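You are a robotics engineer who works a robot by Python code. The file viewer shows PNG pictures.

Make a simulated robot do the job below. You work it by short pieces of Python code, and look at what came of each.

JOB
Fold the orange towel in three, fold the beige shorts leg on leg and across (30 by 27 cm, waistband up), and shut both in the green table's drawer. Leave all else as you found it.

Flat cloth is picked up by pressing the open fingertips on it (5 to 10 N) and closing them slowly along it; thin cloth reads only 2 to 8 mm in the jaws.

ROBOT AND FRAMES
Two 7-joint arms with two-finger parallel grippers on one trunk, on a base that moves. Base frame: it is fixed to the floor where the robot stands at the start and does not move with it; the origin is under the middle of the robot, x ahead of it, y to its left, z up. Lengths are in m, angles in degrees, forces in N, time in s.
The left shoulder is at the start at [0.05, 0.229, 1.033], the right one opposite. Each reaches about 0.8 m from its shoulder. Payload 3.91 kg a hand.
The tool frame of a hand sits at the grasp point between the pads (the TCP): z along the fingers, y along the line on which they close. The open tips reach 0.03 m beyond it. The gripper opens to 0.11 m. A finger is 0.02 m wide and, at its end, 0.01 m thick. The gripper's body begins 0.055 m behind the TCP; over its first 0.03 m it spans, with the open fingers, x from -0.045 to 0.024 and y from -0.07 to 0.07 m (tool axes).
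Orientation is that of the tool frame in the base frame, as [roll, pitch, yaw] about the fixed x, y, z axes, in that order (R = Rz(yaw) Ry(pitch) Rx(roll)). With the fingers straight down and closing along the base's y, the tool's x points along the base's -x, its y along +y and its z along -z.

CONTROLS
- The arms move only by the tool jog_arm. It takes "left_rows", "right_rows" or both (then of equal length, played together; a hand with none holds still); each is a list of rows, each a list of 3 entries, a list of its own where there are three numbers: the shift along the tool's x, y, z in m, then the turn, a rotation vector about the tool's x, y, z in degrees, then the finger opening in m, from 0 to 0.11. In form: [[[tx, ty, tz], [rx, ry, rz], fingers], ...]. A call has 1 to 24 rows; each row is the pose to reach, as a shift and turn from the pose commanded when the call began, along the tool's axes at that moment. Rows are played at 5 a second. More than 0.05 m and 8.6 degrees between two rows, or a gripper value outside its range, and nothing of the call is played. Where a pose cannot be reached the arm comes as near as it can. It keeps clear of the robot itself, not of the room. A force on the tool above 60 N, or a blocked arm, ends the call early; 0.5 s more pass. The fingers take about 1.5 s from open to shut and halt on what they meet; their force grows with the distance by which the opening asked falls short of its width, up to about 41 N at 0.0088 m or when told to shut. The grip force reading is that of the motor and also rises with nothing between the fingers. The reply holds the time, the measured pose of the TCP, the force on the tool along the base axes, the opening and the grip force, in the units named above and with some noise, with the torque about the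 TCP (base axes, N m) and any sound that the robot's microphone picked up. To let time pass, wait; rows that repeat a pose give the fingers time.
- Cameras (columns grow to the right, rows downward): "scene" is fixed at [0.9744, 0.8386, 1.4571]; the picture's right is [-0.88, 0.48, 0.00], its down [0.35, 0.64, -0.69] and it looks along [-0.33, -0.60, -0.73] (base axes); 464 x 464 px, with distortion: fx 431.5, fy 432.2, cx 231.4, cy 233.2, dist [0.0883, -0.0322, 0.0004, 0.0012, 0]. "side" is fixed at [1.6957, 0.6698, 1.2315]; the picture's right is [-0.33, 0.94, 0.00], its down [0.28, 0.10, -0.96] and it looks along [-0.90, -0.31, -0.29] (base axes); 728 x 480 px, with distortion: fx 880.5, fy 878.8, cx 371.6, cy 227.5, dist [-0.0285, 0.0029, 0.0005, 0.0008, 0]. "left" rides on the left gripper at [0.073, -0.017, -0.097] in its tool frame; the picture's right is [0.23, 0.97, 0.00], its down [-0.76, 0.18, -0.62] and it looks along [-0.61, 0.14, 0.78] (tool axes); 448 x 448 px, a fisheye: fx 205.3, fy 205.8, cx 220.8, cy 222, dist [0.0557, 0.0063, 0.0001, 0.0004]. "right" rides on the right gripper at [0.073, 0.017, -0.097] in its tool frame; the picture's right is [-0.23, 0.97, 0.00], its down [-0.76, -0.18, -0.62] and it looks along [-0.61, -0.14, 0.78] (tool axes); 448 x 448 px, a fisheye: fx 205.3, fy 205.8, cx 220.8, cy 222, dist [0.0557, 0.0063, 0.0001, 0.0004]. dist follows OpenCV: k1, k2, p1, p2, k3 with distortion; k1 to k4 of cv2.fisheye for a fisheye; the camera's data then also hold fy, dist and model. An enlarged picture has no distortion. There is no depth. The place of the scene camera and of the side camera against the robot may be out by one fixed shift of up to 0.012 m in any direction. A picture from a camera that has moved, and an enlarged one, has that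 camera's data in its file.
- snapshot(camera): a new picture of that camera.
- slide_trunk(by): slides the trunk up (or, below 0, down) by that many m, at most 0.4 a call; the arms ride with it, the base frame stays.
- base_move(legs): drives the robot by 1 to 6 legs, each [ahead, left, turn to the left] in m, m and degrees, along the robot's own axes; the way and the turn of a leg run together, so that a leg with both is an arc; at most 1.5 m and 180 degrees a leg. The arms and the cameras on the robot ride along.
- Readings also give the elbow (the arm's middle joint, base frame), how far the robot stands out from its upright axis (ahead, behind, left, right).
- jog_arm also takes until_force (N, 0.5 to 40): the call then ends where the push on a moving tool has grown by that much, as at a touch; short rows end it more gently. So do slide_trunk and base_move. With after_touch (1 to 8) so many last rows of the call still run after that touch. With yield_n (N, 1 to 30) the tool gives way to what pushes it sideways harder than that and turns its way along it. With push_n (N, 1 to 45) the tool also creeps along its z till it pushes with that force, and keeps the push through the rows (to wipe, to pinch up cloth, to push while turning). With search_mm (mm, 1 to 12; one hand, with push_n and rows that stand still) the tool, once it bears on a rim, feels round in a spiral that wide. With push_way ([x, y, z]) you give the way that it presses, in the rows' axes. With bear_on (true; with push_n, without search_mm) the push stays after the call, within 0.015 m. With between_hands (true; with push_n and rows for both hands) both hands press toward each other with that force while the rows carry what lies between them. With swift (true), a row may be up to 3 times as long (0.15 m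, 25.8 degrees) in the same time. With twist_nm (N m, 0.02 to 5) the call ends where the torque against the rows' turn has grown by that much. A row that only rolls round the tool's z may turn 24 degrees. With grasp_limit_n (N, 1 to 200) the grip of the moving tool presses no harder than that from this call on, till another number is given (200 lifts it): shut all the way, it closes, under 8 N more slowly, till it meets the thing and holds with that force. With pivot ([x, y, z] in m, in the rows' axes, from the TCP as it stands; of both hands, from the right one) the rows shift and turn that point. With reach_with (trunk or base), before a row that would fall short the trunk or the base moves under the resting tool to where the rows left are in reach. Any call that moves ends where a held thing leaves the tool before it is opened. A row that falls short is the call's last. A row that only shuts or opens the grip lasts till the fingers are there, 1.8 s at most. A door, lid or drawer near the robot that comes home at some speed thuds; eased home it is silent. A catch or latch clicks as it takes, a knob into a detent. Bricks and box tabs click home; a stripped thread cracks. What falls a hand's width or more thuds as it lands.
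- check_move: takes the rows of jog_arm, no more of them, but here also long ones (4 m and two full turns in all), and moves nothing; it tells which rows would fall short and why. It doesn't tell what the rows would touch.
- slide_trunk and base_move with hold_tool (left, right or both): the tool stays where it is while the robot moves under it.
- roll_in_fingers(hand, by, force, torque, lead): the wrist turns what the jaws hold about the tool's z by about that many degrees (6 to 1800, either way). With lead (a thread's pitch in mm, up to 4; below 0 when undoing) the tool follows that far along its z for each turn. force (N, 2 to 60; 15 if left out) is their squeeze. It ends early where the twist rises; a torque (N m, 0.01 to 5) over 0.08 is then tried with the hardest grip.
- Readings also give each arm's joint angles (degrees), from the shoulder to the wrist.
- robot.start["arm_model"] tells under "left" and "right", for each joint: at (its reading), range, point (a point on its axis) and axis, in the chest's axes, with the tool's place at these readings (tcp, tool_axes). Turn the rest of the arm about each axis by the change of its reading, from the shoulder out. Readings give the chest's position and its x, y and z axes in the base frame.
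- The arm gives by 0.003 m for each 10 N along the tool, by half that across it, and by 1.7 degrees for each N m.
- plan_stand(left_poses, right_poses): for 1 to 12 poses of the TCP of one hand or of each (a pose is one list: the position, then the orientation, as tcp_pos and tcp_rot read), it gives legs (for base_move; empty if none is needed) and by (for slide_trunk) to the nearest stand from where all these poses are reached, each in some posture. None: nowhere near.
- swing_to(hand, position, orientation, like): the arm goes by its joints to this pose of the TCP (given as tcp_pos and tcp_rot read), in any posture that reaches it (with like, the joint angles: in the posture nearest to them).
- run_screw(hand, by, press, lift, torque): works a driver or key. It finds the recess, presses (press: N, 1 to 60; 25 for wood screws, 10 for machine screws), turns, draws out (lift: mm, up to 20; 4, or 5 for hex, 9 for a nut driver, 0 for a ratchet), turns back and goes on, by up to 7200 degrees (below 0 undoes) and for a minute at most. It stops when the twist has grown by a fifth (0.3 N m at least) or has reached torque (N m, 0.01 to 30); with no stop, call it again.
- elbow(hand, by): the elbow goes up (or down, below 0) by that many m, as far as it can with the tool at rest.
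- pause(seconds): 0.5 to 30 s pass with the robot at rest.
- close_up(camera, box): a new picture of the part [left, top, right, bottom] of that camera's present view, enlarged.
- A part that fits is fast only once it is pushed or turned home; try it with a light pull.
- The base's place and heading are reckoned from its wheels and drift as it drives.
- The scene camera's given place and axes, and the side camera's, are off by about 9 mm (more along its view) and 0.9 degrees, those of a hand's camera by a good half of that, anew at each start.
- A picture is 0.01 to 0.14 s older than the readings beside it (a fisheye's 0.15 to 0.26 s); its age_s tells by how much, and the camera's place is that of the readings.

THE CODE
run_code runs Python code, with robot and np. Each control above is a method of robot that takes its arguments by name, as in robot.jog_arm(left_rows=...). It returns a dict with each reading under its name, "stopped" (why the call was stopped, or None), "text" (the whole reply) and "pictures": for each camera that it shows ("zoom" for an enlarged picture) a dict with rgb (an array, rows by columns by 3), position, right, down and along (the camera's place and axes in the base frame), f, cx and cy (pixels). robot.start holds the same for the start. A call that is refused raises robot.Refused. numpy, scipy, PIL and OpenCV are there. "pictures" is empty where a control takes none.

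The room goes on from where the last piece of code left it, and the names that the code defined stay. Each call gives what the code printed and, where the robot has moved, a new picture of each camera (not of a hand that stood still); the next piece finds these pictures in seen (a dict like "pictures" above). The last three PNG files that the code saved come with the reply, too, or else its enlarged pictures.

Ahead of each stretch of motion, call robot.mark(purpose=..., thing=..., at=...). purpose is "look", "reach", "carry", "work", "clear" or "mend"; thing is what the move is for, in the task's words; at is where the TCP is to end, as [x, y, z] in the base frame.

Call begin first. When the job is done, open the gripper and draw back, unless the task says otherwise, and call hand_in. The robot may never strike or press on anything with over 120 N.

Request:
begin()

```text
The code runs in /workdir/runs/start0.
t: 0.0
left_tcp_pos: [0.3305, 0.3585, 1.0526]
left_tcp_rot: [179.7, -0.4, -179.9]
left_force: [0.0, 0.0, 0.0]
left_moment: [0.0, 0.0, 0.0]
left_width: 0.1099
left_gripper_force: 0.1
left_joint angles: [0.4, 120.4, 21.9, 112.0, 126.6, -97.1, 30.3]
left_elbow: [0.0671, 0.492, 1.1961]
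right_tcp_pos: [0.4164, 0.0354, 0.9896]
right_tcp_rot: [179.6, 0.1, 179.9]
right_force: [0.0, 0.0, 0.0]
right_moment: [0.0, 0.0, 0.0]
right_width: 0.1099
right_gripper_force: 0.1
right_joint angles: [107.8, 8.2, -84.9, 85.8, -72.9, 98.2, -100.1]
right_elbow: [0.3441, -0.2531, 1.1291]
trunk travel left (down, up): [-0.253, 0.25]
robot x, y, heading: [-0.0004, 0.0013, -0.1]
stands out: [0.46, 0.3, 0.57, 0.31]
chest position: [0.0002, -0.0, 1.0327]
chest axes: [[1.0, 0.0, 0.0], [0.0, 1.0, 0.0], [0.0, 0.0, 1.0]]
at 0 s; pictures: scene, right, left, side
```

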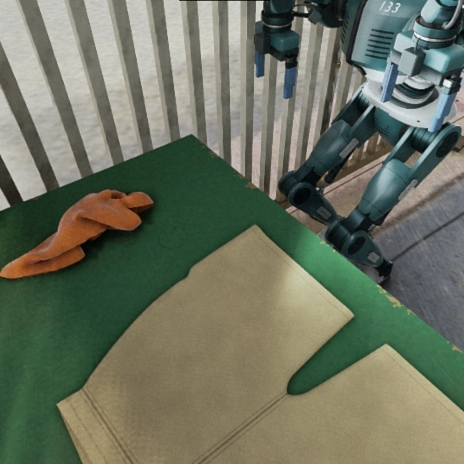

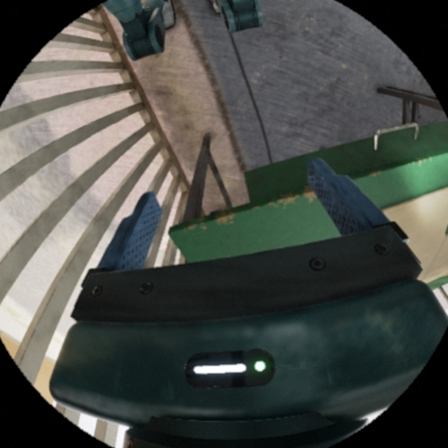

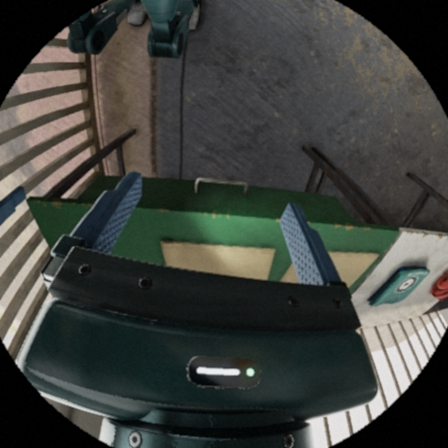

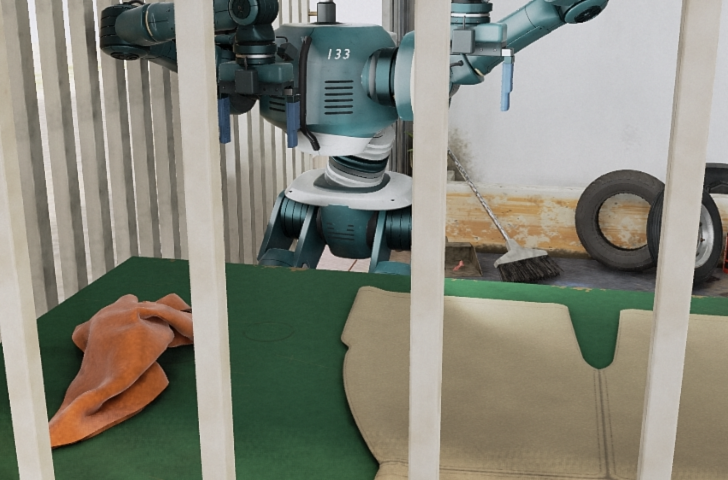

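```python
import os, json
print(robot.start.keys())
for k,v in robot.start.items():
    if k not in ('pictures','text'): print(k, v)
for c,p in robot.start['pictures'].items():
    print(c, {k:(v if k!='rgb' else v.shape) for k,v in p.items()})
print([m for m in dir(robot) if not m.startswith('_')])
print(os.getcwd(), os.listdir('.'))
```

```text
dict_keys(['stopped', 'text', 't', 'left_tcp_pos', 'left_tcp_rot', 'left_force', 'left_moment', 'left_width', 'left_gripper_force', 'left_joint angles', 'left_elbow', 'right_tcp_pos', 'right_tcp_rot', 'right_force', 'right_moment', 'right_width', 'right_gripper_force', 'right_joint angles', 'right_elbow', 'trunk travel left (down, up)', 'robot x, y, heading', 'stands out', 'chest position', 'chest axes', 'pictures', 'arm_model'])
stopped None
t 0.0
left_tcp_pos [0.3305, 0.3585, 1.0526]
left_tcp_rot [179.7, -0.4, -179.9]
left_force [0.0, 0.0, 0.0]
left_moment [0.0, 0.0, 0.0]
left_width 0.1099
left_gripper_force 0.1
left_joint angles [0.4, 120.4, 21.9, 112.0, 126.6, -97.1, 30.3]
left_elbow [0.0671, 0.492, 1.1961]
right_tcp_pos [0.4164, 0.0354, 0.9896]
right_tcp_rot [179.6, 0.1, 179.9]
right_force [0.0, 0.0, 0.0]
right_moment [0.0, 0.0, 0.0]
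right_width 0.1099
right_gripper_force 0.1
right_joint angles [107.8, 8.2, -84.9, 85.8, -72.9, 98.2, -100.1]
right_elbow [0.3441, -0.2531, 1.1291]
trunk travel left (down, up) [-0.253, 0.25]
robot x, y, heading [-0.0004, 0.0013, -0.1]
stands out [0.46, 0.3, 0.57, 0.31]
chest position [0.0002, -0.0, 1.0327]
chest axes [[1.0, 0.0, 0.0], [0.0, 1.0, 0.0], [0.0, 0.0, 1.0]]
arm_model {'left': {'at': [0.45, 120.45, 21.91, 112.05, 126.59, -97.14, 30.25], 'range': [[-66.0, 170.0], [-23.0, 147.0], [-147.0, 147.0], [2.0, 144.0], [-164.0, 164.0], [-115.0, 115.0], [-172.0, 172.0]], 'point': [[0.05, 0.1646, 0.0], [0.05, 0.229, 0.0], [0.0496, 0.3092, 0.0471], [0.0673, 0.4925, 0.1637], [0.1566, 0.4591, 0.1865], [0.3319, 0.3574, 0.2099], [0.3314, 0.3577, 0.1549]], 'axis': [[0.0, -1.0, 0.0], [1.0, 0.0, 0.0078], [0.004, -0.8621, -0.5067], [0.3793, 0.4702, -0.7969], [-0.8591, 0.4988, -0.1146], [-0.502, -0.8649, -0.0012], [0.0078, -0.006, 1.0]], 'slides': [False, False, False, False, False, False, False], 'tcp': [0.3304, 0.3585, 0.0199], 'tool_axes': [[-1.0, -0.0021, 0.0078], [-0.0021, 1.0, 0.006], [-0.0078, 0.006, -1.0]]}, 'right': {'at': [107.76, 8.18, -84.91, 85.83, -72.91, 98.21, -100.13], 'range': [[-66.0, 170.0], [-23.0, 147.0], [-147.0, 147.0], [2.0, 144.0], [-164.0, 164.0], [-115.0, 115.0], [-172.0, 172.0]], 'point': [[0.05, -0.1646, 0.0], [0.05, -0.229, 0.0], [0.1377, -0.2422, 0.0281], [0.3444, -0.2534, 0.0962], [0.3799, -0.1643, 0.1163], [0.4159, 0.0342, 0.1468], [0.416, 0.0346, 0.0918]], 'axis': [[0.0, -1.0, 0.0], [0.3051, 0.0, -0.9523], [0.9426, -0.1423, 0.302], [-0.3159, -0.0878, 0.9447], [0.1762, 0.973, 0.1493], [-0.984, 0.1784, -0.0014], [0.0026, 0.0063, -1.0]], 'slides': [False, False, False, False, False, False, False], 'tcp': [0.4164, 0.0354, -0.0432], 'tool_axes': [[-1.0,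 0.0025, -0.0026], [0.0025, 1.0, 0.0063], [0.0026, 0.0063, -1.0]]}}
scene {'position': array([0.9744, 0.8386, 1.4571]), 'right': array([-0.8773,  0.4799,  0.    ]), 'down': array([ 0.3487,  0.6374, -0.6871]), 'along': array([-0.3297, -0.6028, -0.7266]), 'f': 431.5, 'cx': 231.4, 'cy': 233.2, 'fy': 432.2, 'dist': array([ 0.0883, -0.0322,  0.0004,  0.0012,  0.    ]), 'model': 'radial', 'age_s': 0.113, 'rgb': (464, 464, 3)}
right {'position': array([0.3438, 0.0513, 1.0864]), 'right': array([0.2292, 0.9734, 0.0072]), 'down': array([ 0.7599, -0.1835,  0.6237]), 'along': array([ 0.6084, -0.1375, -0.7817]), 'f': 205.3, 'cx': 220.8, 'cy': 222.0, 'fy': 205.8, 'dist': array([0.0557, 0.0063, 0.0001, 0.0004]), 'model': 'fisheye', 'age_s': 0.188, 'rgb': (448, 448, 3)}
left {'position': array([0.2584, 0.3402, 1.15  ]), 'right': array([-0.2297,  0.9732,  0.0082]), 'down': array([0.7663, 0.1757, 0.618 ]), 'along': array([ 0.6   ,  0.1483, -0.7862]), 'f': 205.3, 'cx': 220.8, 'cy': 222.0, 'fy': 205.8, 'dist': array([0.0557, 0.0063, 0.0001, 0.0004]), 'model': 'fisheye', 'age_s': 0.184, 'rgb': (448, 448, 3)}
side {'position': array([1.6957, 0.6698, 1.2315]), 'right': array([-0.3284,  0.9445,  0.    ]), 'down': array([ 0.2765,  0.0961, -0.9562]), 'along': array([-0.9032, -0.314 , -0.2927]), 'f': 880.5, 'cx': 371.6, 'cy': 227.5, 'fy': 878.8, 'dist': array([-0.0285,  0.0029,  0.0005,  0.0008,  0.    ]), 'model': 'radial', 'age_s': 0.108, 'rgb': (480, 728, 3)}
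['Refused', 'start']
/workdir/runs/start0 ['now.json', '.link', '.new', '.mark', '.shown', 'printed.txt', 'pics']
at 0 s; pictures: none, as the robot has not moved
```

```python
import cv2
from PIL import Image
from scipy.spatial.transform import Rotation as Rot
np.set_printoptions(precision=4, suppress=True)
def camR(p): return np.stack([p['right'],p['down'],p['along']],1)
def Kof(p): return np.array([[p['f'],0,p['cx']],[0,p.get('fy',p['f']),p['cy']],[0,0,1.]])
def rays(p,uv):
    uv=np.asarray(uv,float).reshape(-1,1,2)
    m=p.get('model')
    if m=='fisheye': n=cv2.fisheye.undistortPoints(uv,Kof(p),np.asarray(p['dist'],float).reshape(4,1)).reshape(-1,2)
    elif 'dist' in p and p['dist'] is not None: n=cv2.undistortPoints(uv,Kof(p),np.asarray(p['dist'],float)).reshape(-1,2)
    else: n=(uv.reshape(-1,2)-[p['cx'],p['cy']])/[p['f'],p.get('fy',p['f'])]
    d=np.c_[n,np.ones(len(n))]@camR(p).T
    return d/np.linalg.norm(d,axis=1,keepdims=True)
def onz(p,uv,z):
    d=rays(p,uv); o=np.asarray(p['position'])
    t=(z-o[2])/d[:,2]
    return o+d*t[:,None]
def proj(p,P):
    P=np.asarray(P,float).reshape(-1,3)
    c=(P-p['position'])@camR(p)
    m=p.get('model'); K=Kof(p)
    if m=='fisheye':
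        r=np.hypot(c[:,0],c[:,1]); th=np.arctan2(r,c[:,2]); k=p['dist']
        td=th*(1+k[0]*th**2+k[1]*th**4+k[2]*th**6+k[3]*th**8)
        s=td/np.maximum(r,1e-9)
        return np.c_[K[0,0]*c[:,0]*s+K[0,2],K[1,1]*c[:,1]*s+K[1,2]]
    x=c[:,0]/c[:,2]; y=c[:,1]/c[:,2]
    if 'dist' in p and p['dist'] is not None:
        k1,k2,p1,p2,k3=p['dist']; r2=x*x+y*y
        r2c=np.minimum(r2,1.5)
        g=1+k1*r2c+k2*r2c**2+k3*r2c**3
        x,y=x*g+2*p1*x*y+p2*(r2+2*x*x), y*g+p1*(r2+2*y*y)+2*p2*x*y
    return np.c_[K[0,0]*x+K[0,2],K[1,1]*y+K[1,2]]
def tri(obs):
    A=np.zeros((3,3));b=np.zeros(3);L=[]
    for p,uv in obs:
        d=rays(p,uv)[0];o=np.asarray(p['position']);M=np.eye(3)-np.outer(d,d);A+=M;b+=M@o;L.append((M,o))
    X=np.linalg.solve(A,b)
    return X,[round(float(np.linalg.norm(M@(X-o))),4) for M,o in L]
def save(img,name,s=1):
    im=Image.fromarray(np.ascontiguousarray(img).astype(np.uint8))
    if s!=1: im=im.resize((int(im.width*s),int(im.height*s)),Image.BICUBIC)
    im.save(name)
def ortho(p,z,xr,yr,res=0.001,grid=0.05):
    # top-down view: up = +x, left = +y
    xs=np.arange(xr[1],xr[0],-res); ys=np.arange(yr[1],yr[0],-res)
    Y,X=np.meshgrid(ys,xs)
    uv=proj(p,np.c_[X.ravel(),Y.ravel(),np.full(X.size,z)]).astype(np.float32)
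    im=cv2.remap(np.ascontiguousarray(p['rgb']),uv[:,0].reshape(X.shape),uv[:,1].reshape(X.shape),cv2.INTER_CUBIC)
    if grid:
        ov=im.copy()
        for x in np.arange(np.ceil(xr[0]/grid)*grid,xr[1],grid):
            r=int(round((xr[1]-x)/res)); cv2.line(ov,(0,r),(im.shape[1],r),(255,255,255),1)
        for y in np.arange(np.ceil(yr[0]/grid)*grid,yr[1],grid):
            c=int(round((yr[1]-y)/res)); cv2.line(ov,(c,0),(c,im.shape[0]),(255,255,255),1)
        im=cv2.addWeighted(ov,0.25,im,0.75,0)
        for x in np.arange(np.ceil(xr[0]/0.1)*0.1,xr[1],0.1):
            cv2.putText(im,'%.1f'%x,(2,int(round((xr[1]-x)/res))),0,0.45,(255,255,0),1)
        for y in np.arange(np.ceil(yr[0]/0.1)*0.1,yr[1],0.1):
            cv2.putText(im,'%.1f'%y,(int(round((yr[1]-y)/res)),12),0,0.45,(0,255,255),1)
    return im
P0=robot.start['pictures']
save(P0['scene']['rgb'],'a.png',2.2); save(P0['side']['rgb'],'b.png',1.8); save(P0['left']['rgb'],'c.png',2.3)
```

```text
at 0 s; pictures: a.png, b.png, c.png
```

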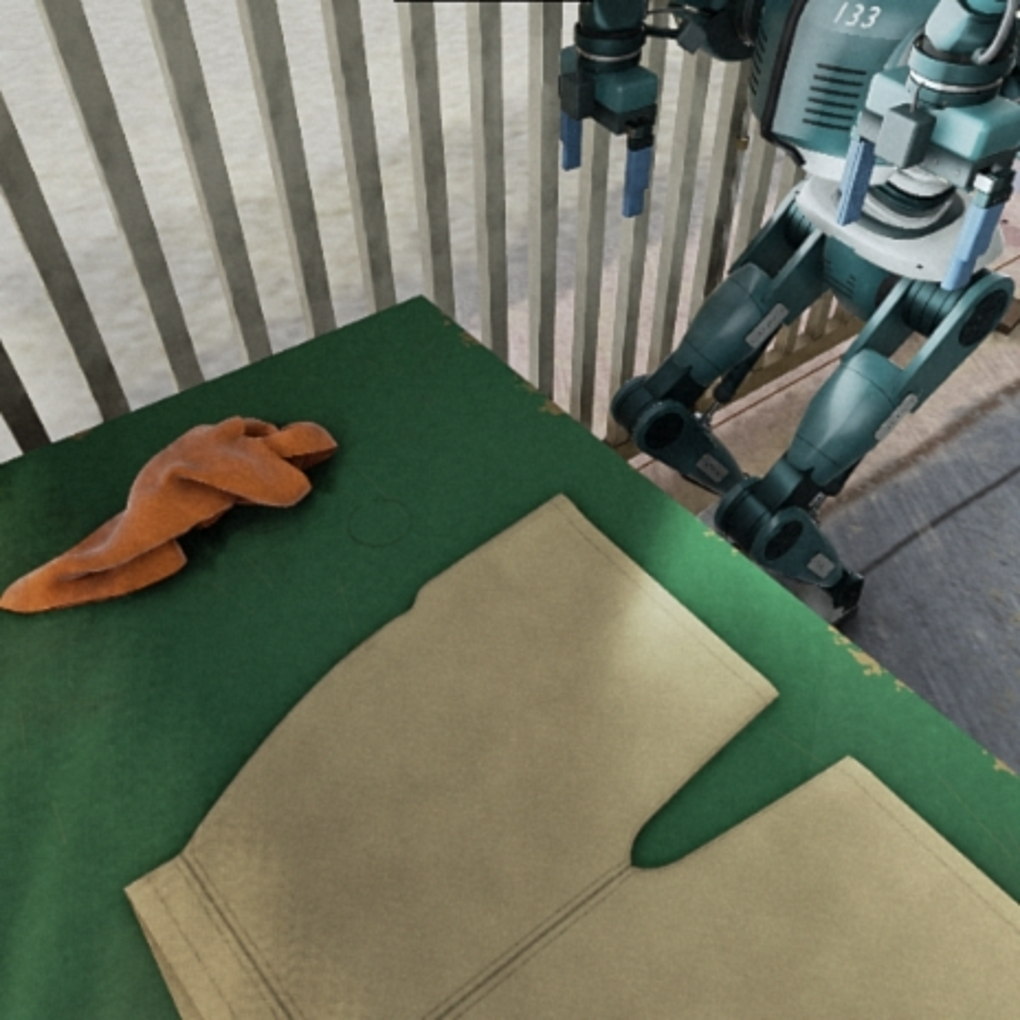

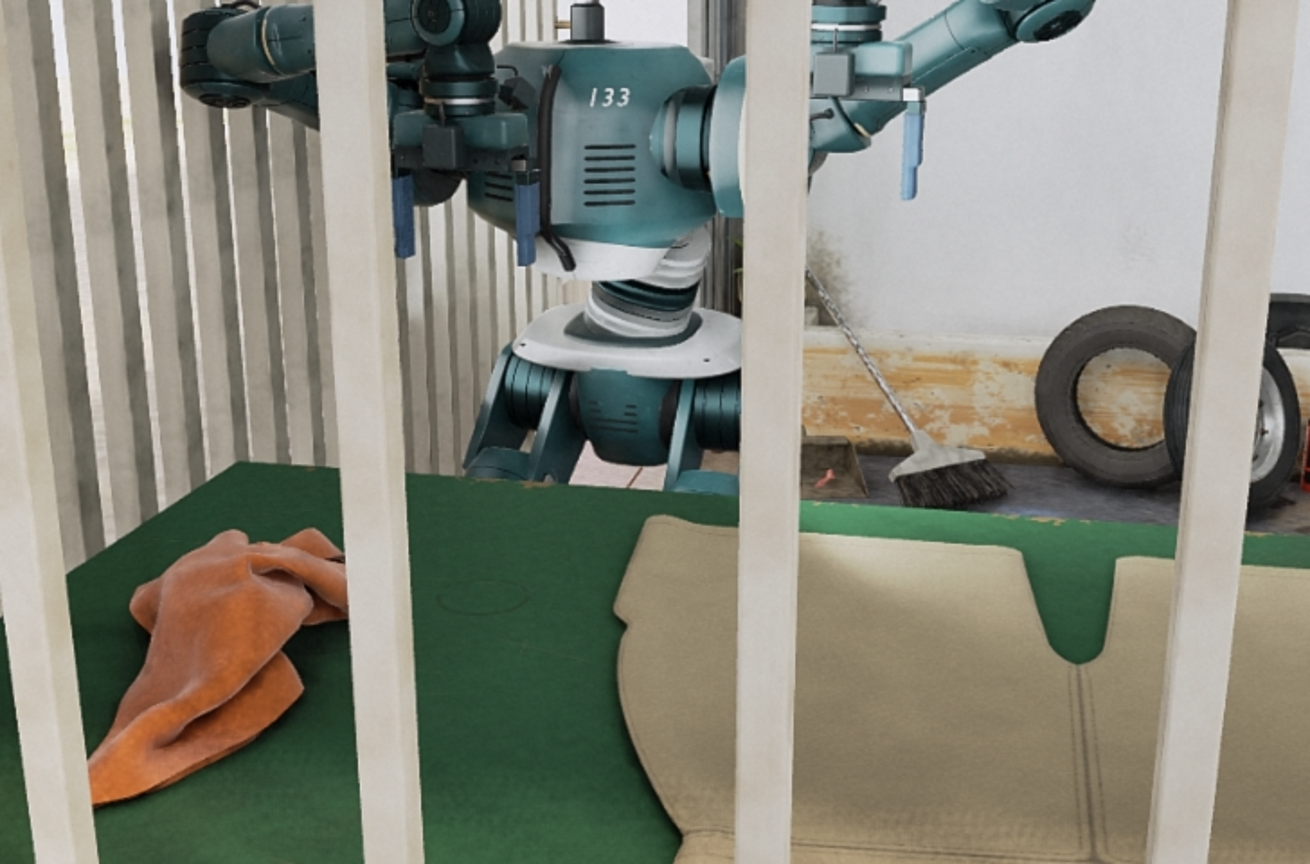

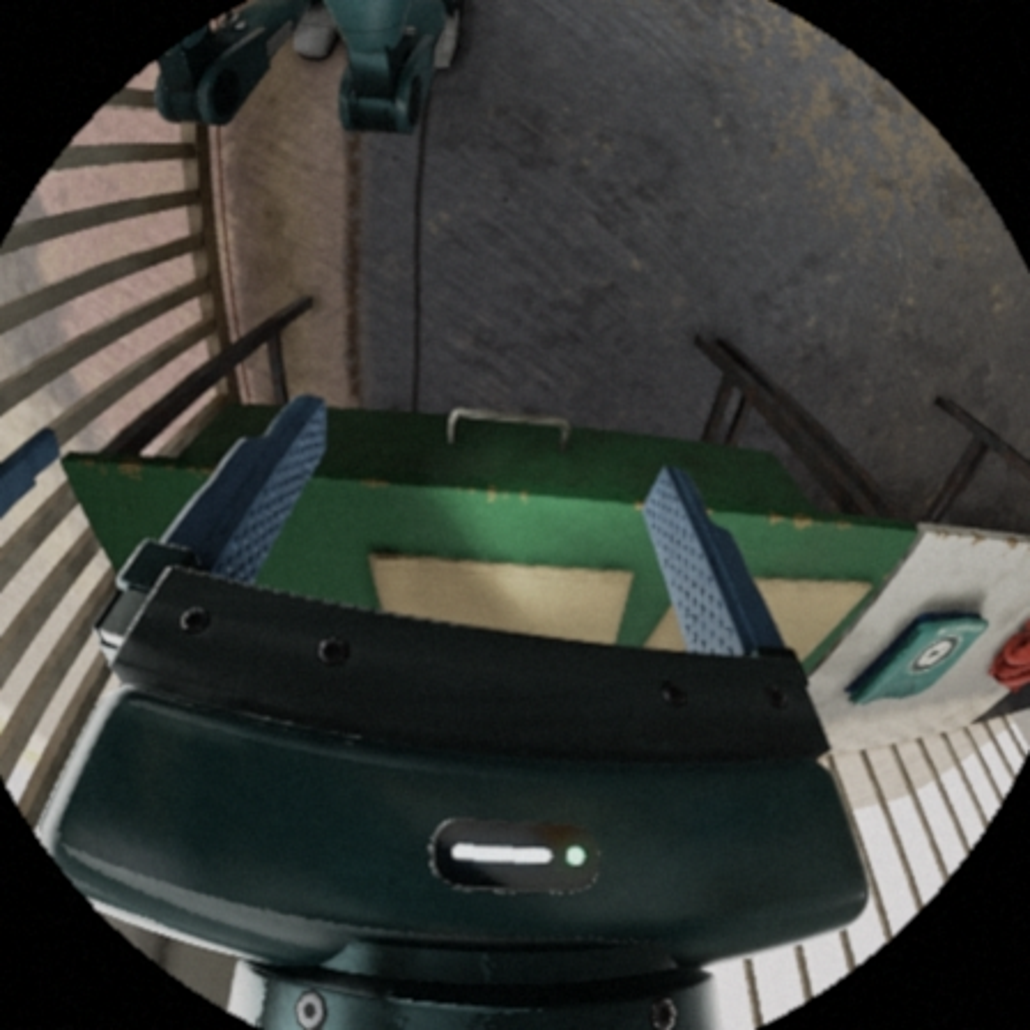

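```python
S,D,L,Rr=P0['scene'],P0['side'],P0['left'],P0['right']
def u(x,y,s): return ((x+0.5)/s-0.5,(y+0.5)/s-0.5)
print('corner',tri([(S,u(421,295,2.2)),(D,u(237,461,1.8)),(L,u(62,457,2.3)),(Rr,(169,231))]))
print('corner',tri([(S,u(421,295,2.2)),(D,u(237,461,1.8))]))
print('hem R out',tri([(S,u(561,494,2.2)),(D,u(650,516,1.8)),(L,u(370,556,2.3))]))
print('hem R in',tri([(S,u(779,694,2.2)),(D,u(1020,549,1.8)),(L,u(633,572,2.3))]))
print('hem L in',tri([(S,u(849,756,2.2)),(D,u(1116,557,1.8))]))
print('crotch',tri([(S,u(634,866,2.2)),(D,u(1078,664,1.8))]))
print('notch',tri([(S,u(414,597,2.2)),(D,u(614,608,1.8))]))
print('towel tip',tri([(S,u(0,603,2.2)),(D,u(85,800,1.8))]))
print('handle R',tri([(L,u(455,411,2.3)),(Rr,(377,131))]))
print('handle L',tri([(L,u(569,423,2.3)),(Rr,(418,124))]))
print('handle R base',tri([(L,u(451,442,2.3)),(Rr,(376,149))]))
print('handle L base',tri([(L,u(564,446,2.3)),(Rr,(416,138))]))
save(Rr['rgb'],'a.png',2.3)
```

```text
corner (array([ 0.5806, -0.115 ,  0.7796]), [0.0056, 0.0052, 0.0058, 0.0051])
corner (array([ 0.5826, -0.1142,  0.7798]), [0.0053, 0.0053])
hem R out (array([0.6173, 0.2814, 0.794 ]), [0.0067, 0.0023, 0.0045])
hem R in (array([0.5804, 0.5617, 0.7915]), [0.0066, 0.005, 0.003])
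hem L in (array([0.5603, 0.6287, 0.7832]), [0.0041, 0.0041])
crotch (array([0.7563, 0.6209, 0.7847]), [0.0058, 0.0058])
notch (array([0.7952, 0.325 , 0.793 ]), [0.0088, 0.0088])
towel tip (array([1.1144, 0.155 , 0.7931]), [0.0098, 0.0098])
handle R (array([0.4702, 0.3396, 0.7296]), [0.0008, 0.0008])
handle L (array([0.4584, 0.453 , 0.7311]), [0.0024, 0.0024])
handle R base (array([0.5075, 0.3418, 0.7295]), [0.0023, 0.0023])
handle L base (array([0.4897, 0.4575, 0.7271]), [0.0045, 0.0045])
at 0 s; pictures: a.png
```

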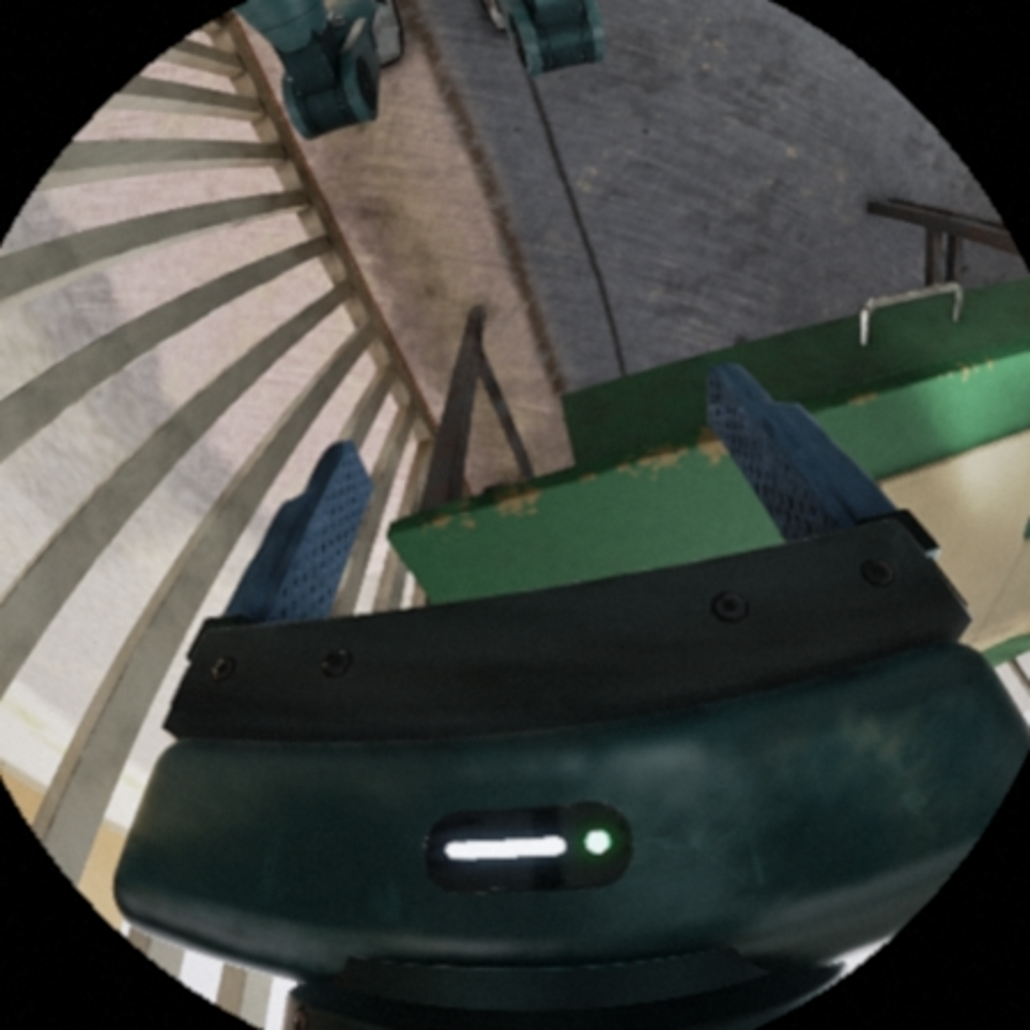

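```python
ZT=0.785
save(ortho(S,ZT,(0.4,1.4),(-0.25,1.1),0.00125),'a.png')
save(ortho(D,ZT,(0.4,1.4),(-0.25,1.1),0.00125),'b.png')
save(ortho(L,ZT,(0.3,1.3),(-0.25,1.6),0.0015),'c.png')
```

```text
at 0 s; pictures: a.png, b.png, c.png
```

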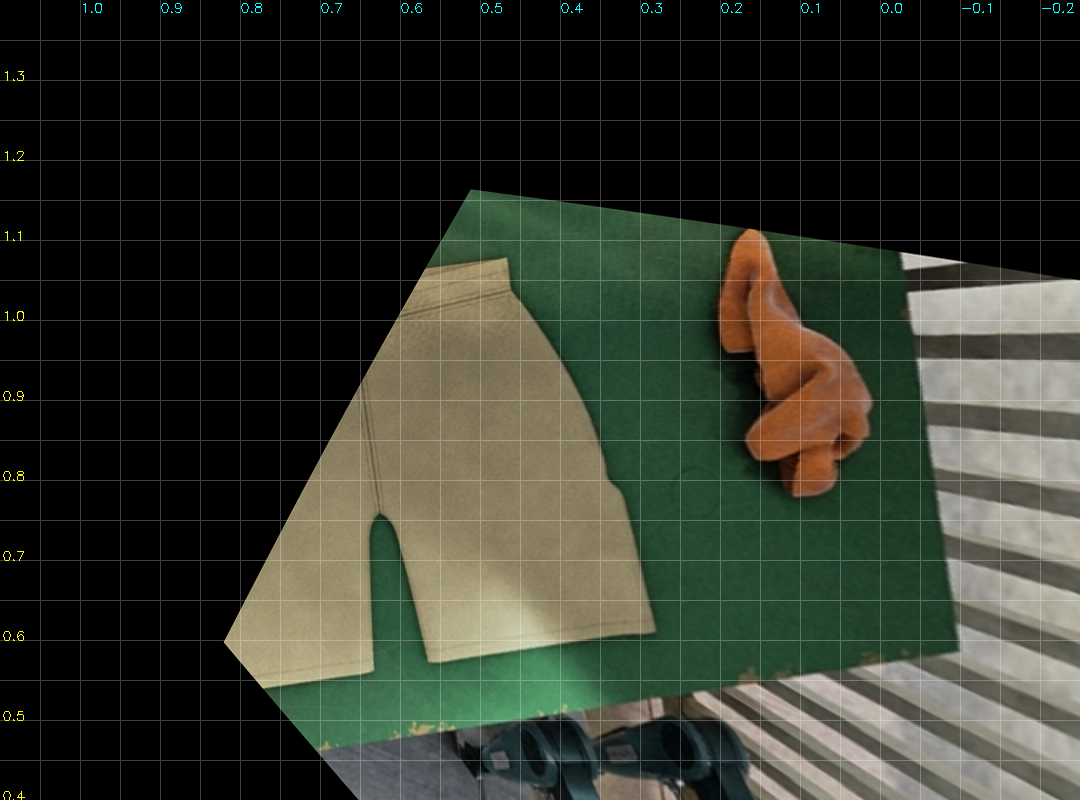

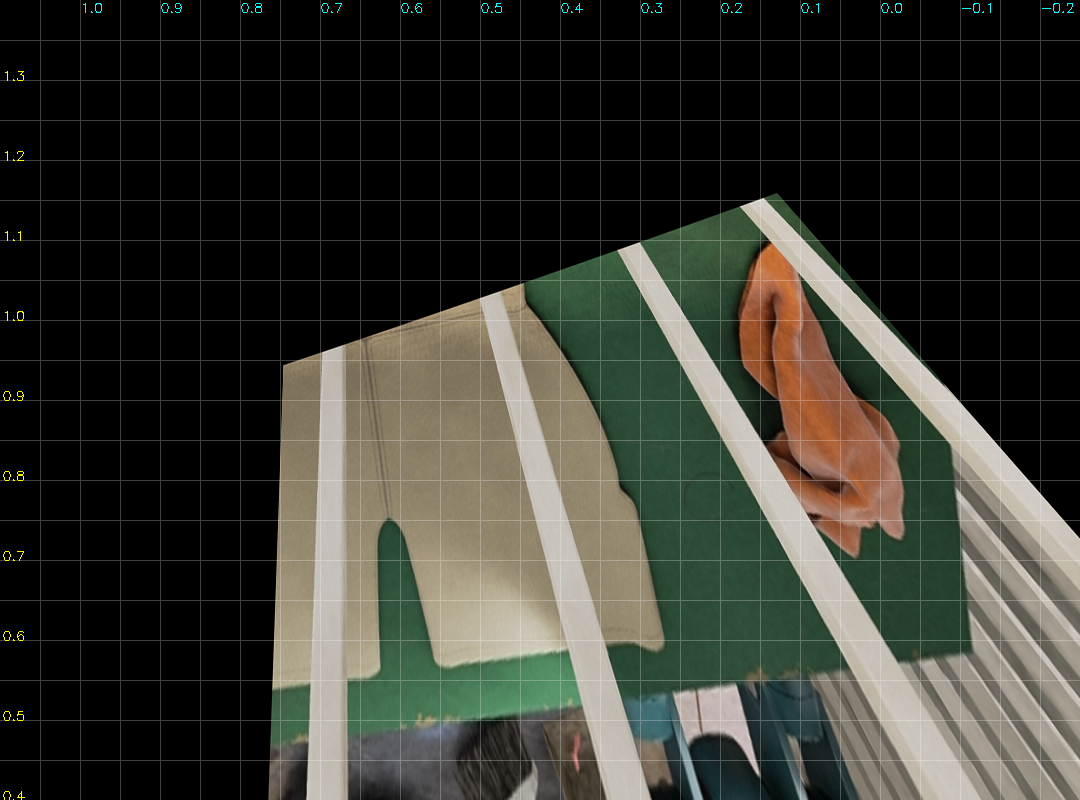

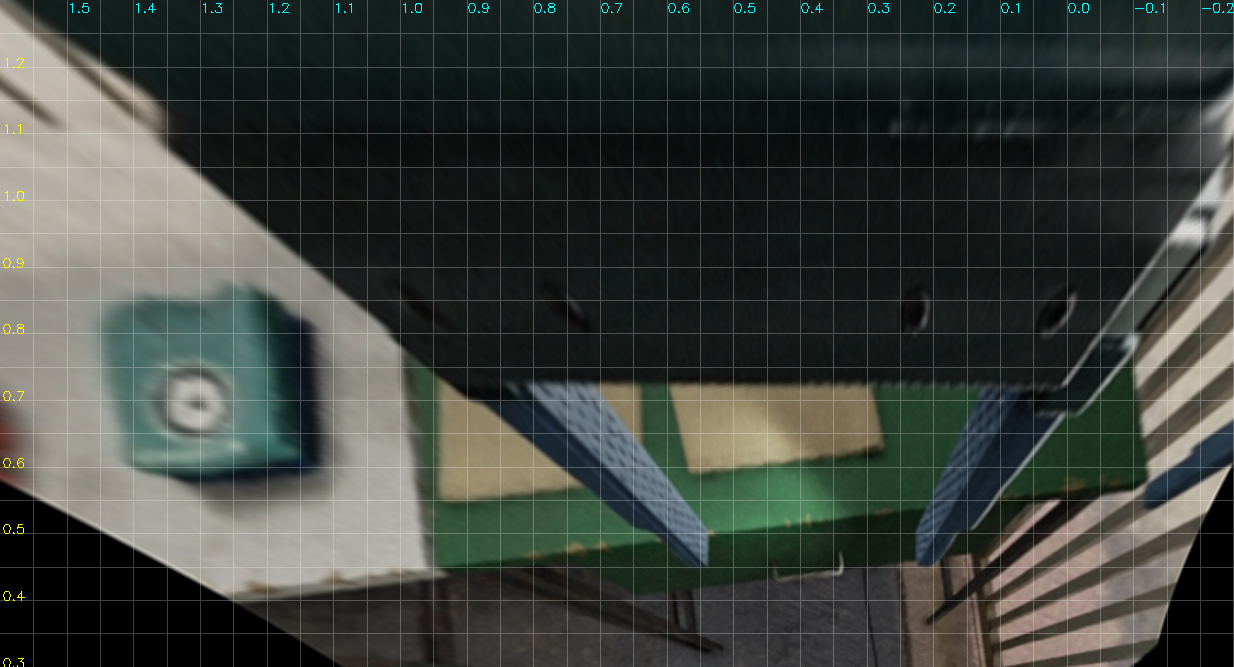

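```python
z1=robot.close_up(camera='scene',box=[0,160,170,310])['pictures']['zoom']
z2=robot.close_up(camera='side',box=[30,275,220,465])['pictures']['zoom']
print({k:(v if k!='rgb' else v.shape) for k,v in z1.items()})
save(z1['rgb'],'a.png',2); save(z2['rgb'],'b.png',2)
print('drawer bottom R',tri([(L,u(225,405,2.3)),(Rr,u(563,396,2.3))]))
print('leg foot R',tri([(L,u(311,300,2.3)),(Rr,u(477,312,2.3))]))
print('leg foot L',tri([(L,u(697,340,2.3)),(Rr,u(872,207,2.3))]))
print('kneeR',tri([(L,u(195,122,2.3)),(Rr,u(335,133,2.3))]))
print('kneeL',tri([(L,u(378,130,2.3)),(Rr,u(565,68,2.3))]))
print('fence base', onz(Rr,[u(243,70,2.3),u(305,205,2.3),u(370,330,2.3),u(420,440,2.3)],0.1))
print('fence base', onz(L,[u(205,100,2.3),u(210,230,2.3),u(228,380,2.3)],0.1))
```

```text
{'position': array([0.9744, 0.8386, 1.4571]), 'right': array([-0.8773,  0.4799,  0.    ]), 'down': array([ 0.3487,  0.6374, -0.6871]), 'along': array([-0.3297, -0.6028, -0.7266]), 'f': 1208.5, 'cx': 635.1, 'cy': 227.1, 'age_s': 0.113, 'rgb': (464, 464, 3)}
drawer bottom R (array([0.5402, 0.0613, 0.6744]), [0.0002, 0.0002])
leg foot R (array([ 0.6084, -0.0795, -0.0216]), [0.0027, 0.0027])
leg foot L (array([0.4733, 0.8745, 0.0606]), [0.004, 0.004])
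kneeR (array([ 0.2128, -0.142 ,  0.4126]), [0.0009, 0.0009])
kneeL (array([0.2129, 0.1544, 0.4303]), [0.003, 0.003])
fence base [[-0.0413 -0.3659  0.1   ]
 [ 0.2645 -0.3363  0.1   ]
 [ 0.5577 -0.2976  0.1   ]
 [ 0.8474 -0.2797  0.1   ]]
fence base [[ 0.1451 -0.3259  0.1   ]
 [ 0.4311 -0.2971  0.1   ]
 [ 0.8051 -0.2601  0.1   ]]
at 0 s; pictures: a.png, b.png
```

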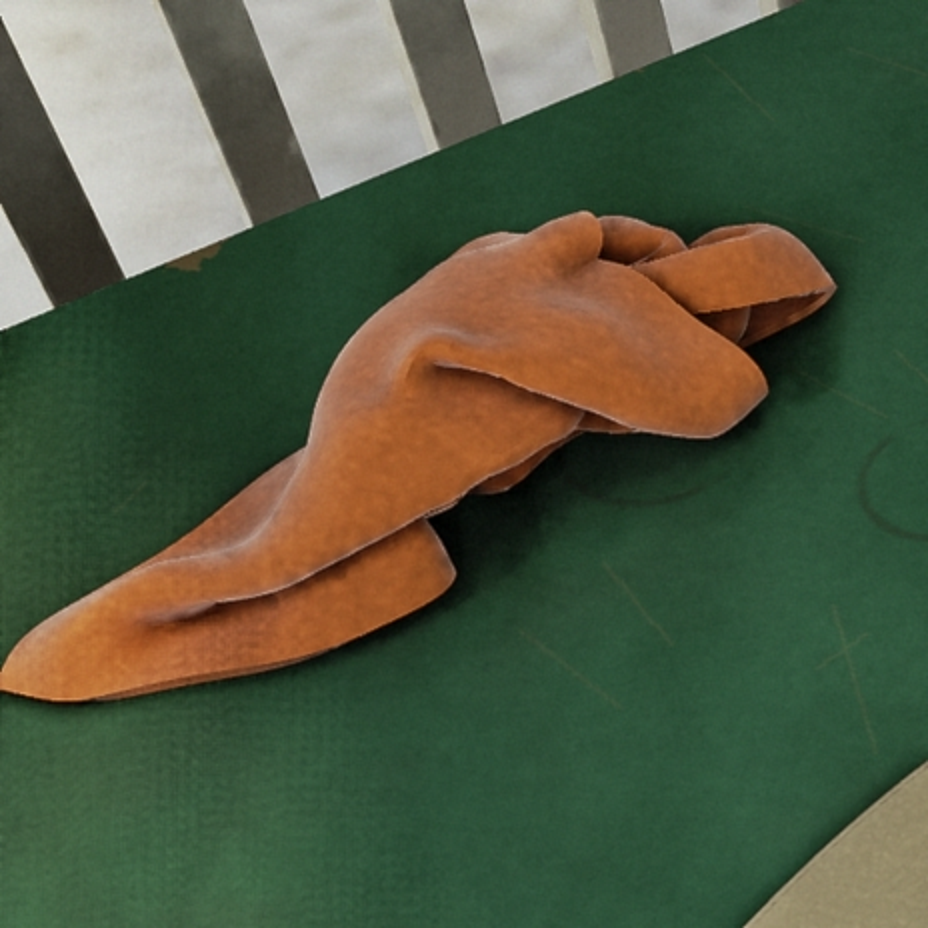

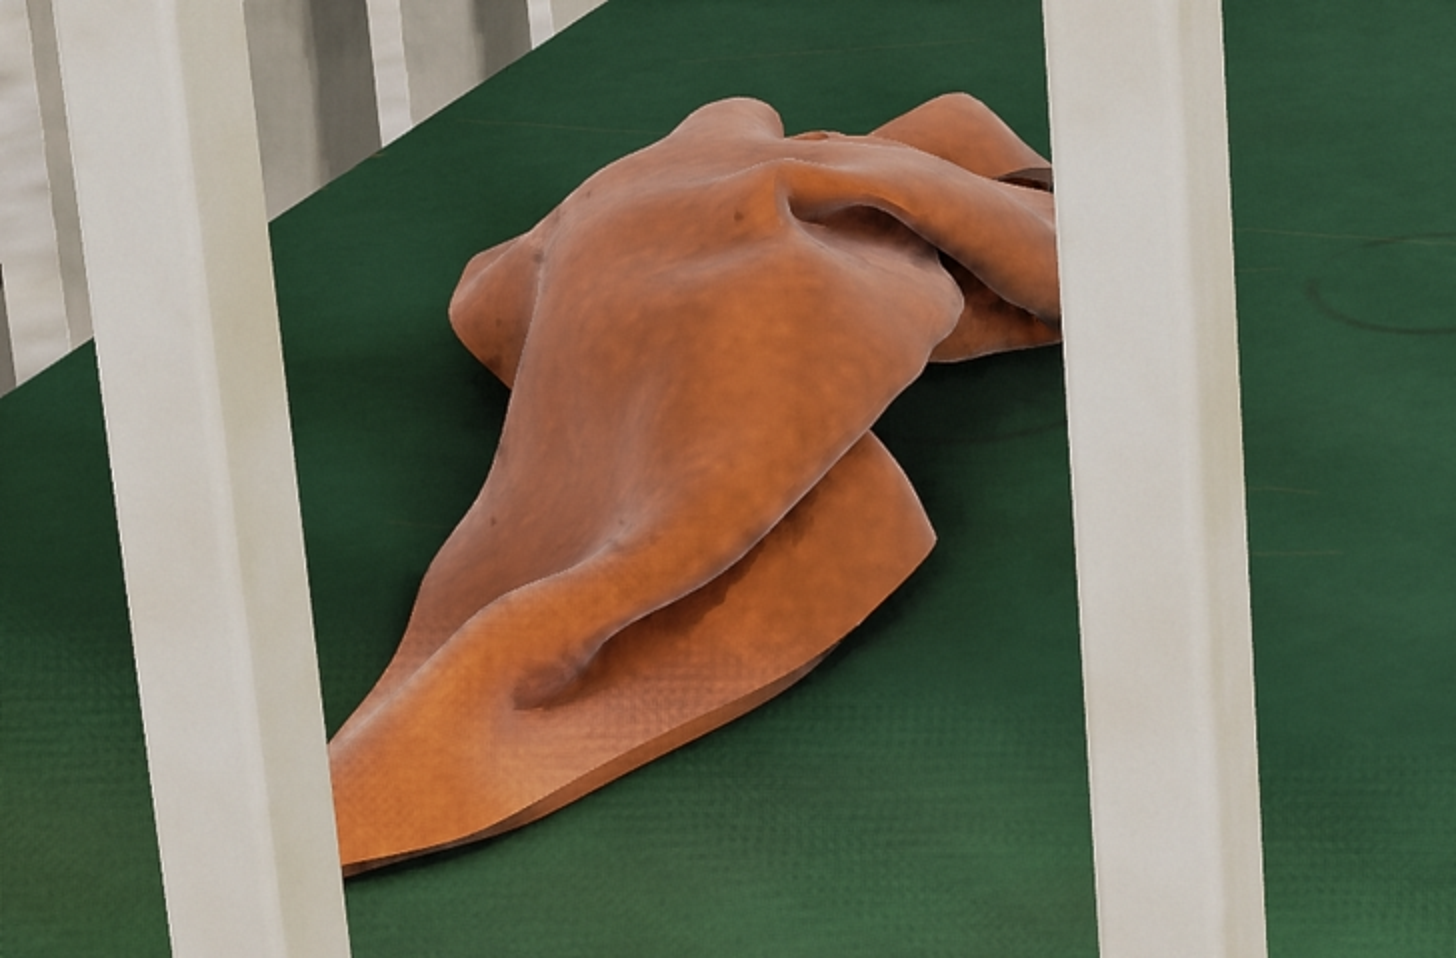

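```python
z3=robot.close_up(camera='right',box=[60,0,220,200])['pictures']['zoom']
z4=robot.close_up(camera='left',box=[20,0,180,200])['pictures']['zoom']
z5=robot.close_up(camera='scene',box=[230,0,464,300])['pictures']['zoom']
save(z3['rgb'],'a.png',2); save(z4['rgb'],'b.png',2); save(z5['rgb'],'c.png',2.2)
print({k:(v if k!='rgb' else v.shape) for k,v in z3.items()})
r=robot.check_move(right_rows=[[[0,0.1,0],[0,0,0],0.11]])
print(r['text'])
```

```text
{'position': array([0.3438, 0.0513, 1.0864]), 'right': array([0.2292, 0.9734, 0.0072]), 'down': array([ 0.7599, -0.1835,  0.6237]), 'along': array([ 0.6084, -0.1375, -0.7817]), 'f': 209.3, 'cx': 448.7, 'cy': 448.7, 'age_s': 0.188, 'rgb': (448, 448, 3)}
every row is in reach
at 0 s; pictures: scene, side, a.png, b.png, c.png
```

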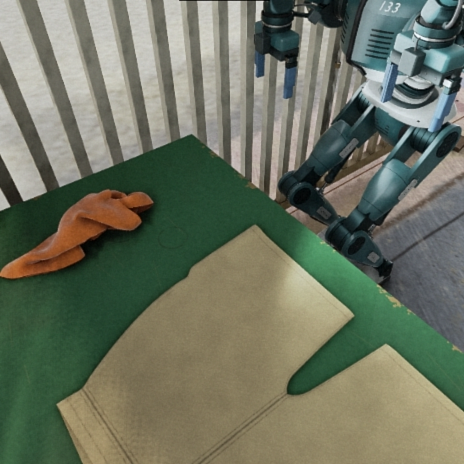

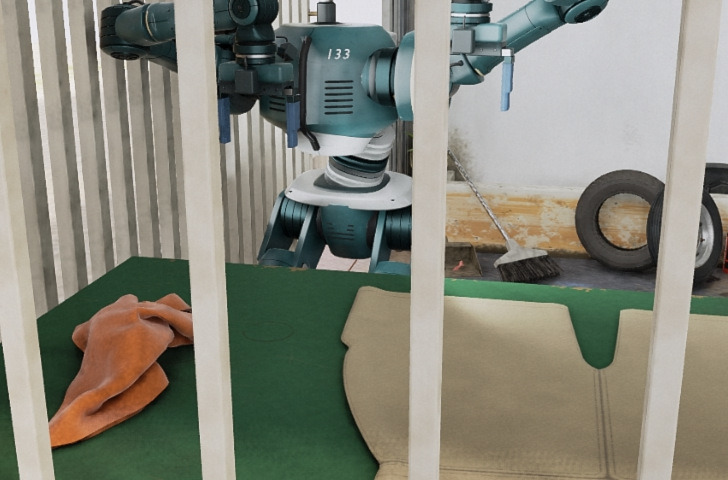

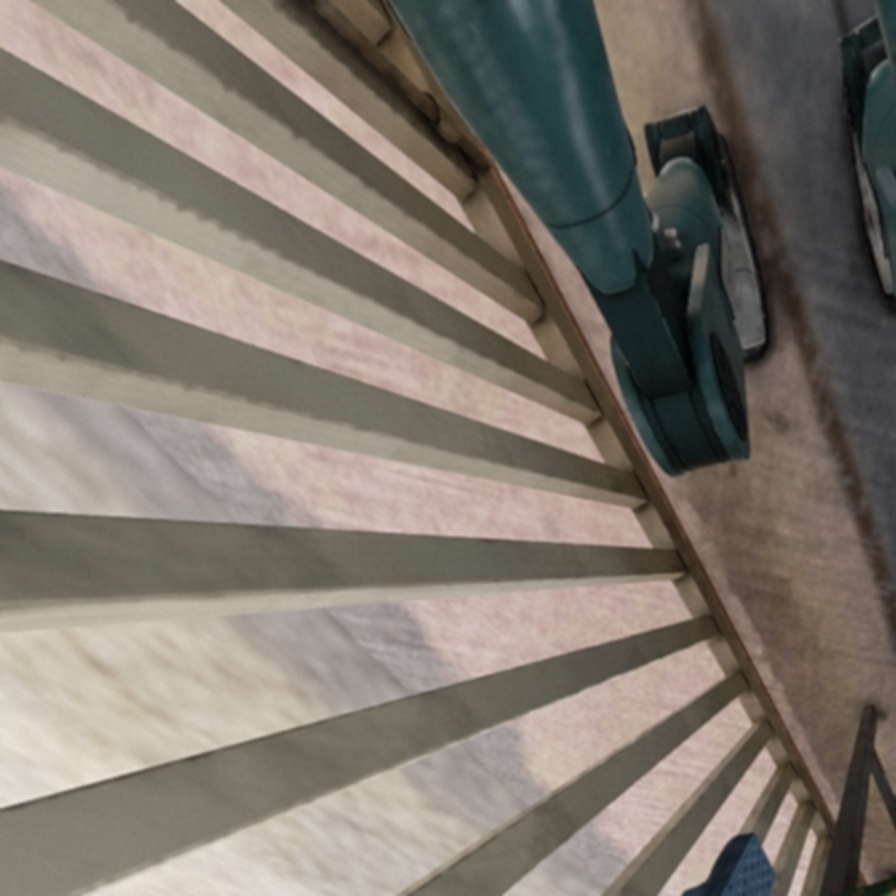

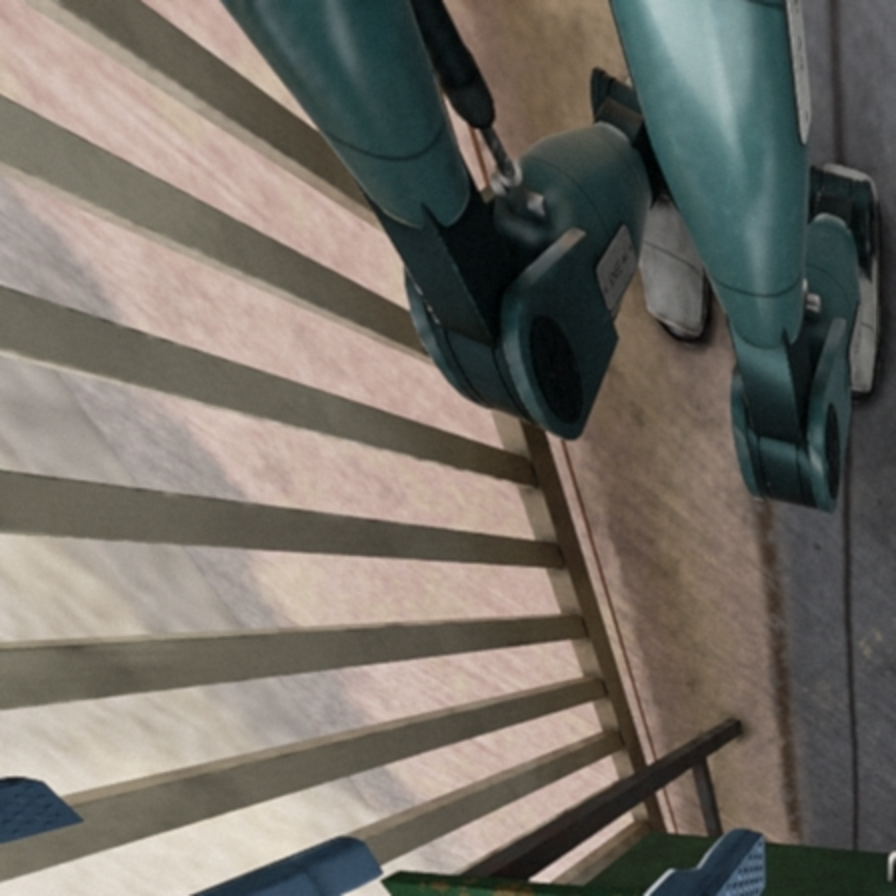

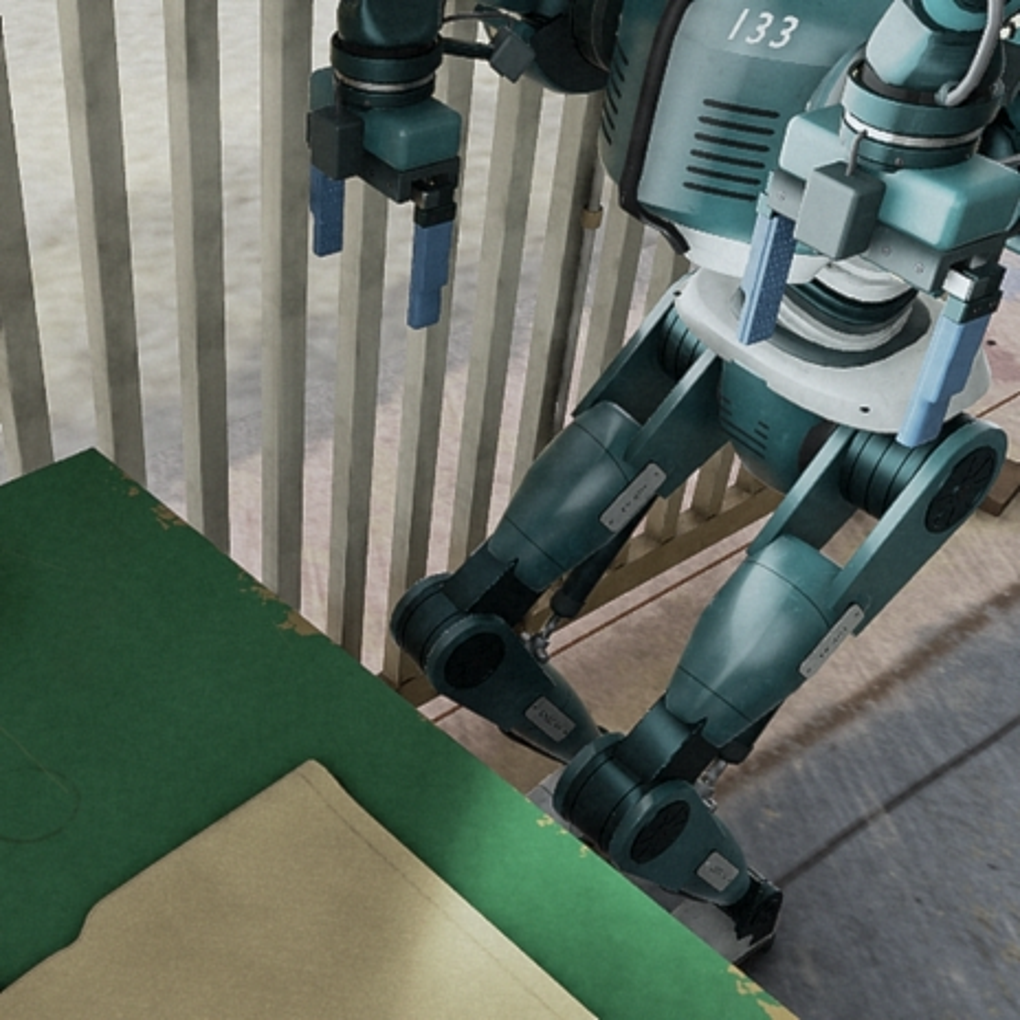

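```python
def plane(p,a,b):
    d=rays(p,[a,b]); n=np.cross(d[0],d[1]); n/=np.linalg.norm(n); return n, n@p['position']
def line2(p1,p2,xs):
    out=[]
    for x in xs:
        A=np.array([p1[0],p2[0],[1,0,0]]); out.append(np.linalg.solve(A,[p1[1],p2[1],x]))
    return np.array(out)
a=plane(z3,u(545,312,2),u(775,738,2)); b=plane(z4,u(540,485,2),u(608,700,2)); c=plane(z5,u(620,570,2.2),u(775,489,2.2))
print(line2(a,b,[0,0.5,1.0])); print(line2(a,c,[0,0.5,1.0]))
# bars: vertical lines, horizontal bearing from each camera
for uv in [(680,562),(715,628),(742,682)]:
    print(onz(z3,[u(*uv,2)],0.1))
for uv in [(535,472),(562,555),(585,628),(603,690)]:
    print(onz(z4,[u(*uv,2)],0.1))
print(onz(z5,[u(285,600,2.2),u(345,640,2.2),u(400,680,2.2)],0.1))
AM=robot.start['arm_model']
def fk(hand,q,allpts=False):
    m=AM[hand]; T=np.eye(4); pts=[]
    for i in range(7):
        p=np.array(m['point'][i]); ax=np.array(m['axis'][i]); ax=ax/np.linalg.norm(ax)
        pts.append(T[:3,:3]@p+T[:3,3])
        R=Rot.from_rotvec(ax*np.radians(q[i]-m['at'][i])).as_matrix()
        Ti=np.eye(4); Ti[:3,:3]=R; Ti[:3,3]=p-R@p
        T=T@Ti
    pos=T[:3,:3]@np.array(m['tcp'])+T[:3,3]; R=T[:3,:3]@np.array(m['tool_axes']).T
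    return (pos,R,np.array(pts)) if allpts else (pos,R)
for h in ('left','right'):
    pos,R,pts=fk(h,[0,0,0,0,0,0,0],True); print(h,pos,'\n',R,'\n',pts)
```

```text
[[ 0.     -0.3481  0.1324]
 [ 0.5    -0.2866  0.1355]
 [ 1.     -0.2251  0.1386]]
[[ 0.     -0.3624  0.0942]
 [ 0.5    -0.3058  0.0842]
 [ 1.     -0.2493  0.0743]]
[[ 0.2512 -0.3299  0.1   ]]
[[ 0.359  -0.3181  0.1   ]]
[[ 0.4607 -0.3102  0.1   ]]
[[ 0.2525 -0.3404  0.1   ]]
[[ 0.3543 -0.3271  0.1   ]]
[[ 0.4601 -0.3147  0.1   ]]
[[ 0.5655 -0.3056  0.1   ]]
[[ 0.1132 -0.5767  0.1   ]
 [ 0.0839 -0.4623  0.1   ]
 [ 0.0621 -0.3574  0.1   ]]
left [ 0.0501  0.229  -0.8001] 
 [[-1.      0.     -0.0001]
 [ 0.0001  1.      0.0001]
 [ 0.0001  0.     -1.    ]] 
 [[ 0.05    0.1646  0.    ]
 [ 0.05    0.229   0.    ]
 [ 0.05    0.229  -0.093 ]
 [ 0.07    0.229  -0.31  ]
 [ 0.0501  0.229  -0.406 ]
 [ 0.0501  0.229  -0.61  ]
 [ 0.0501  0.229  -0.665 ]]
right [ 0.05  -0.229 -0.8  ] 
 [[-1.     -0.0001 -0.    ]
 [-0.0001  1.      0.0001]
 [-0.      0.0001 -1.    ]] 
 [[ 0.05   -0.1646  0.    ]
 [ 0.05   -0.229   0.    ]
 [ 0.05   -0.229  -0.093 ]
 [ 0.07   -0.229  -0.31  ]
 [ 0.0501 -0.2289 -0.406 ]
 [ 0.05   -0.2289 -0.61  ]
 [ 0.05   -0.2289 -0.665 ]]
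at 0 s; pictures: none, as the robot has not moved
```

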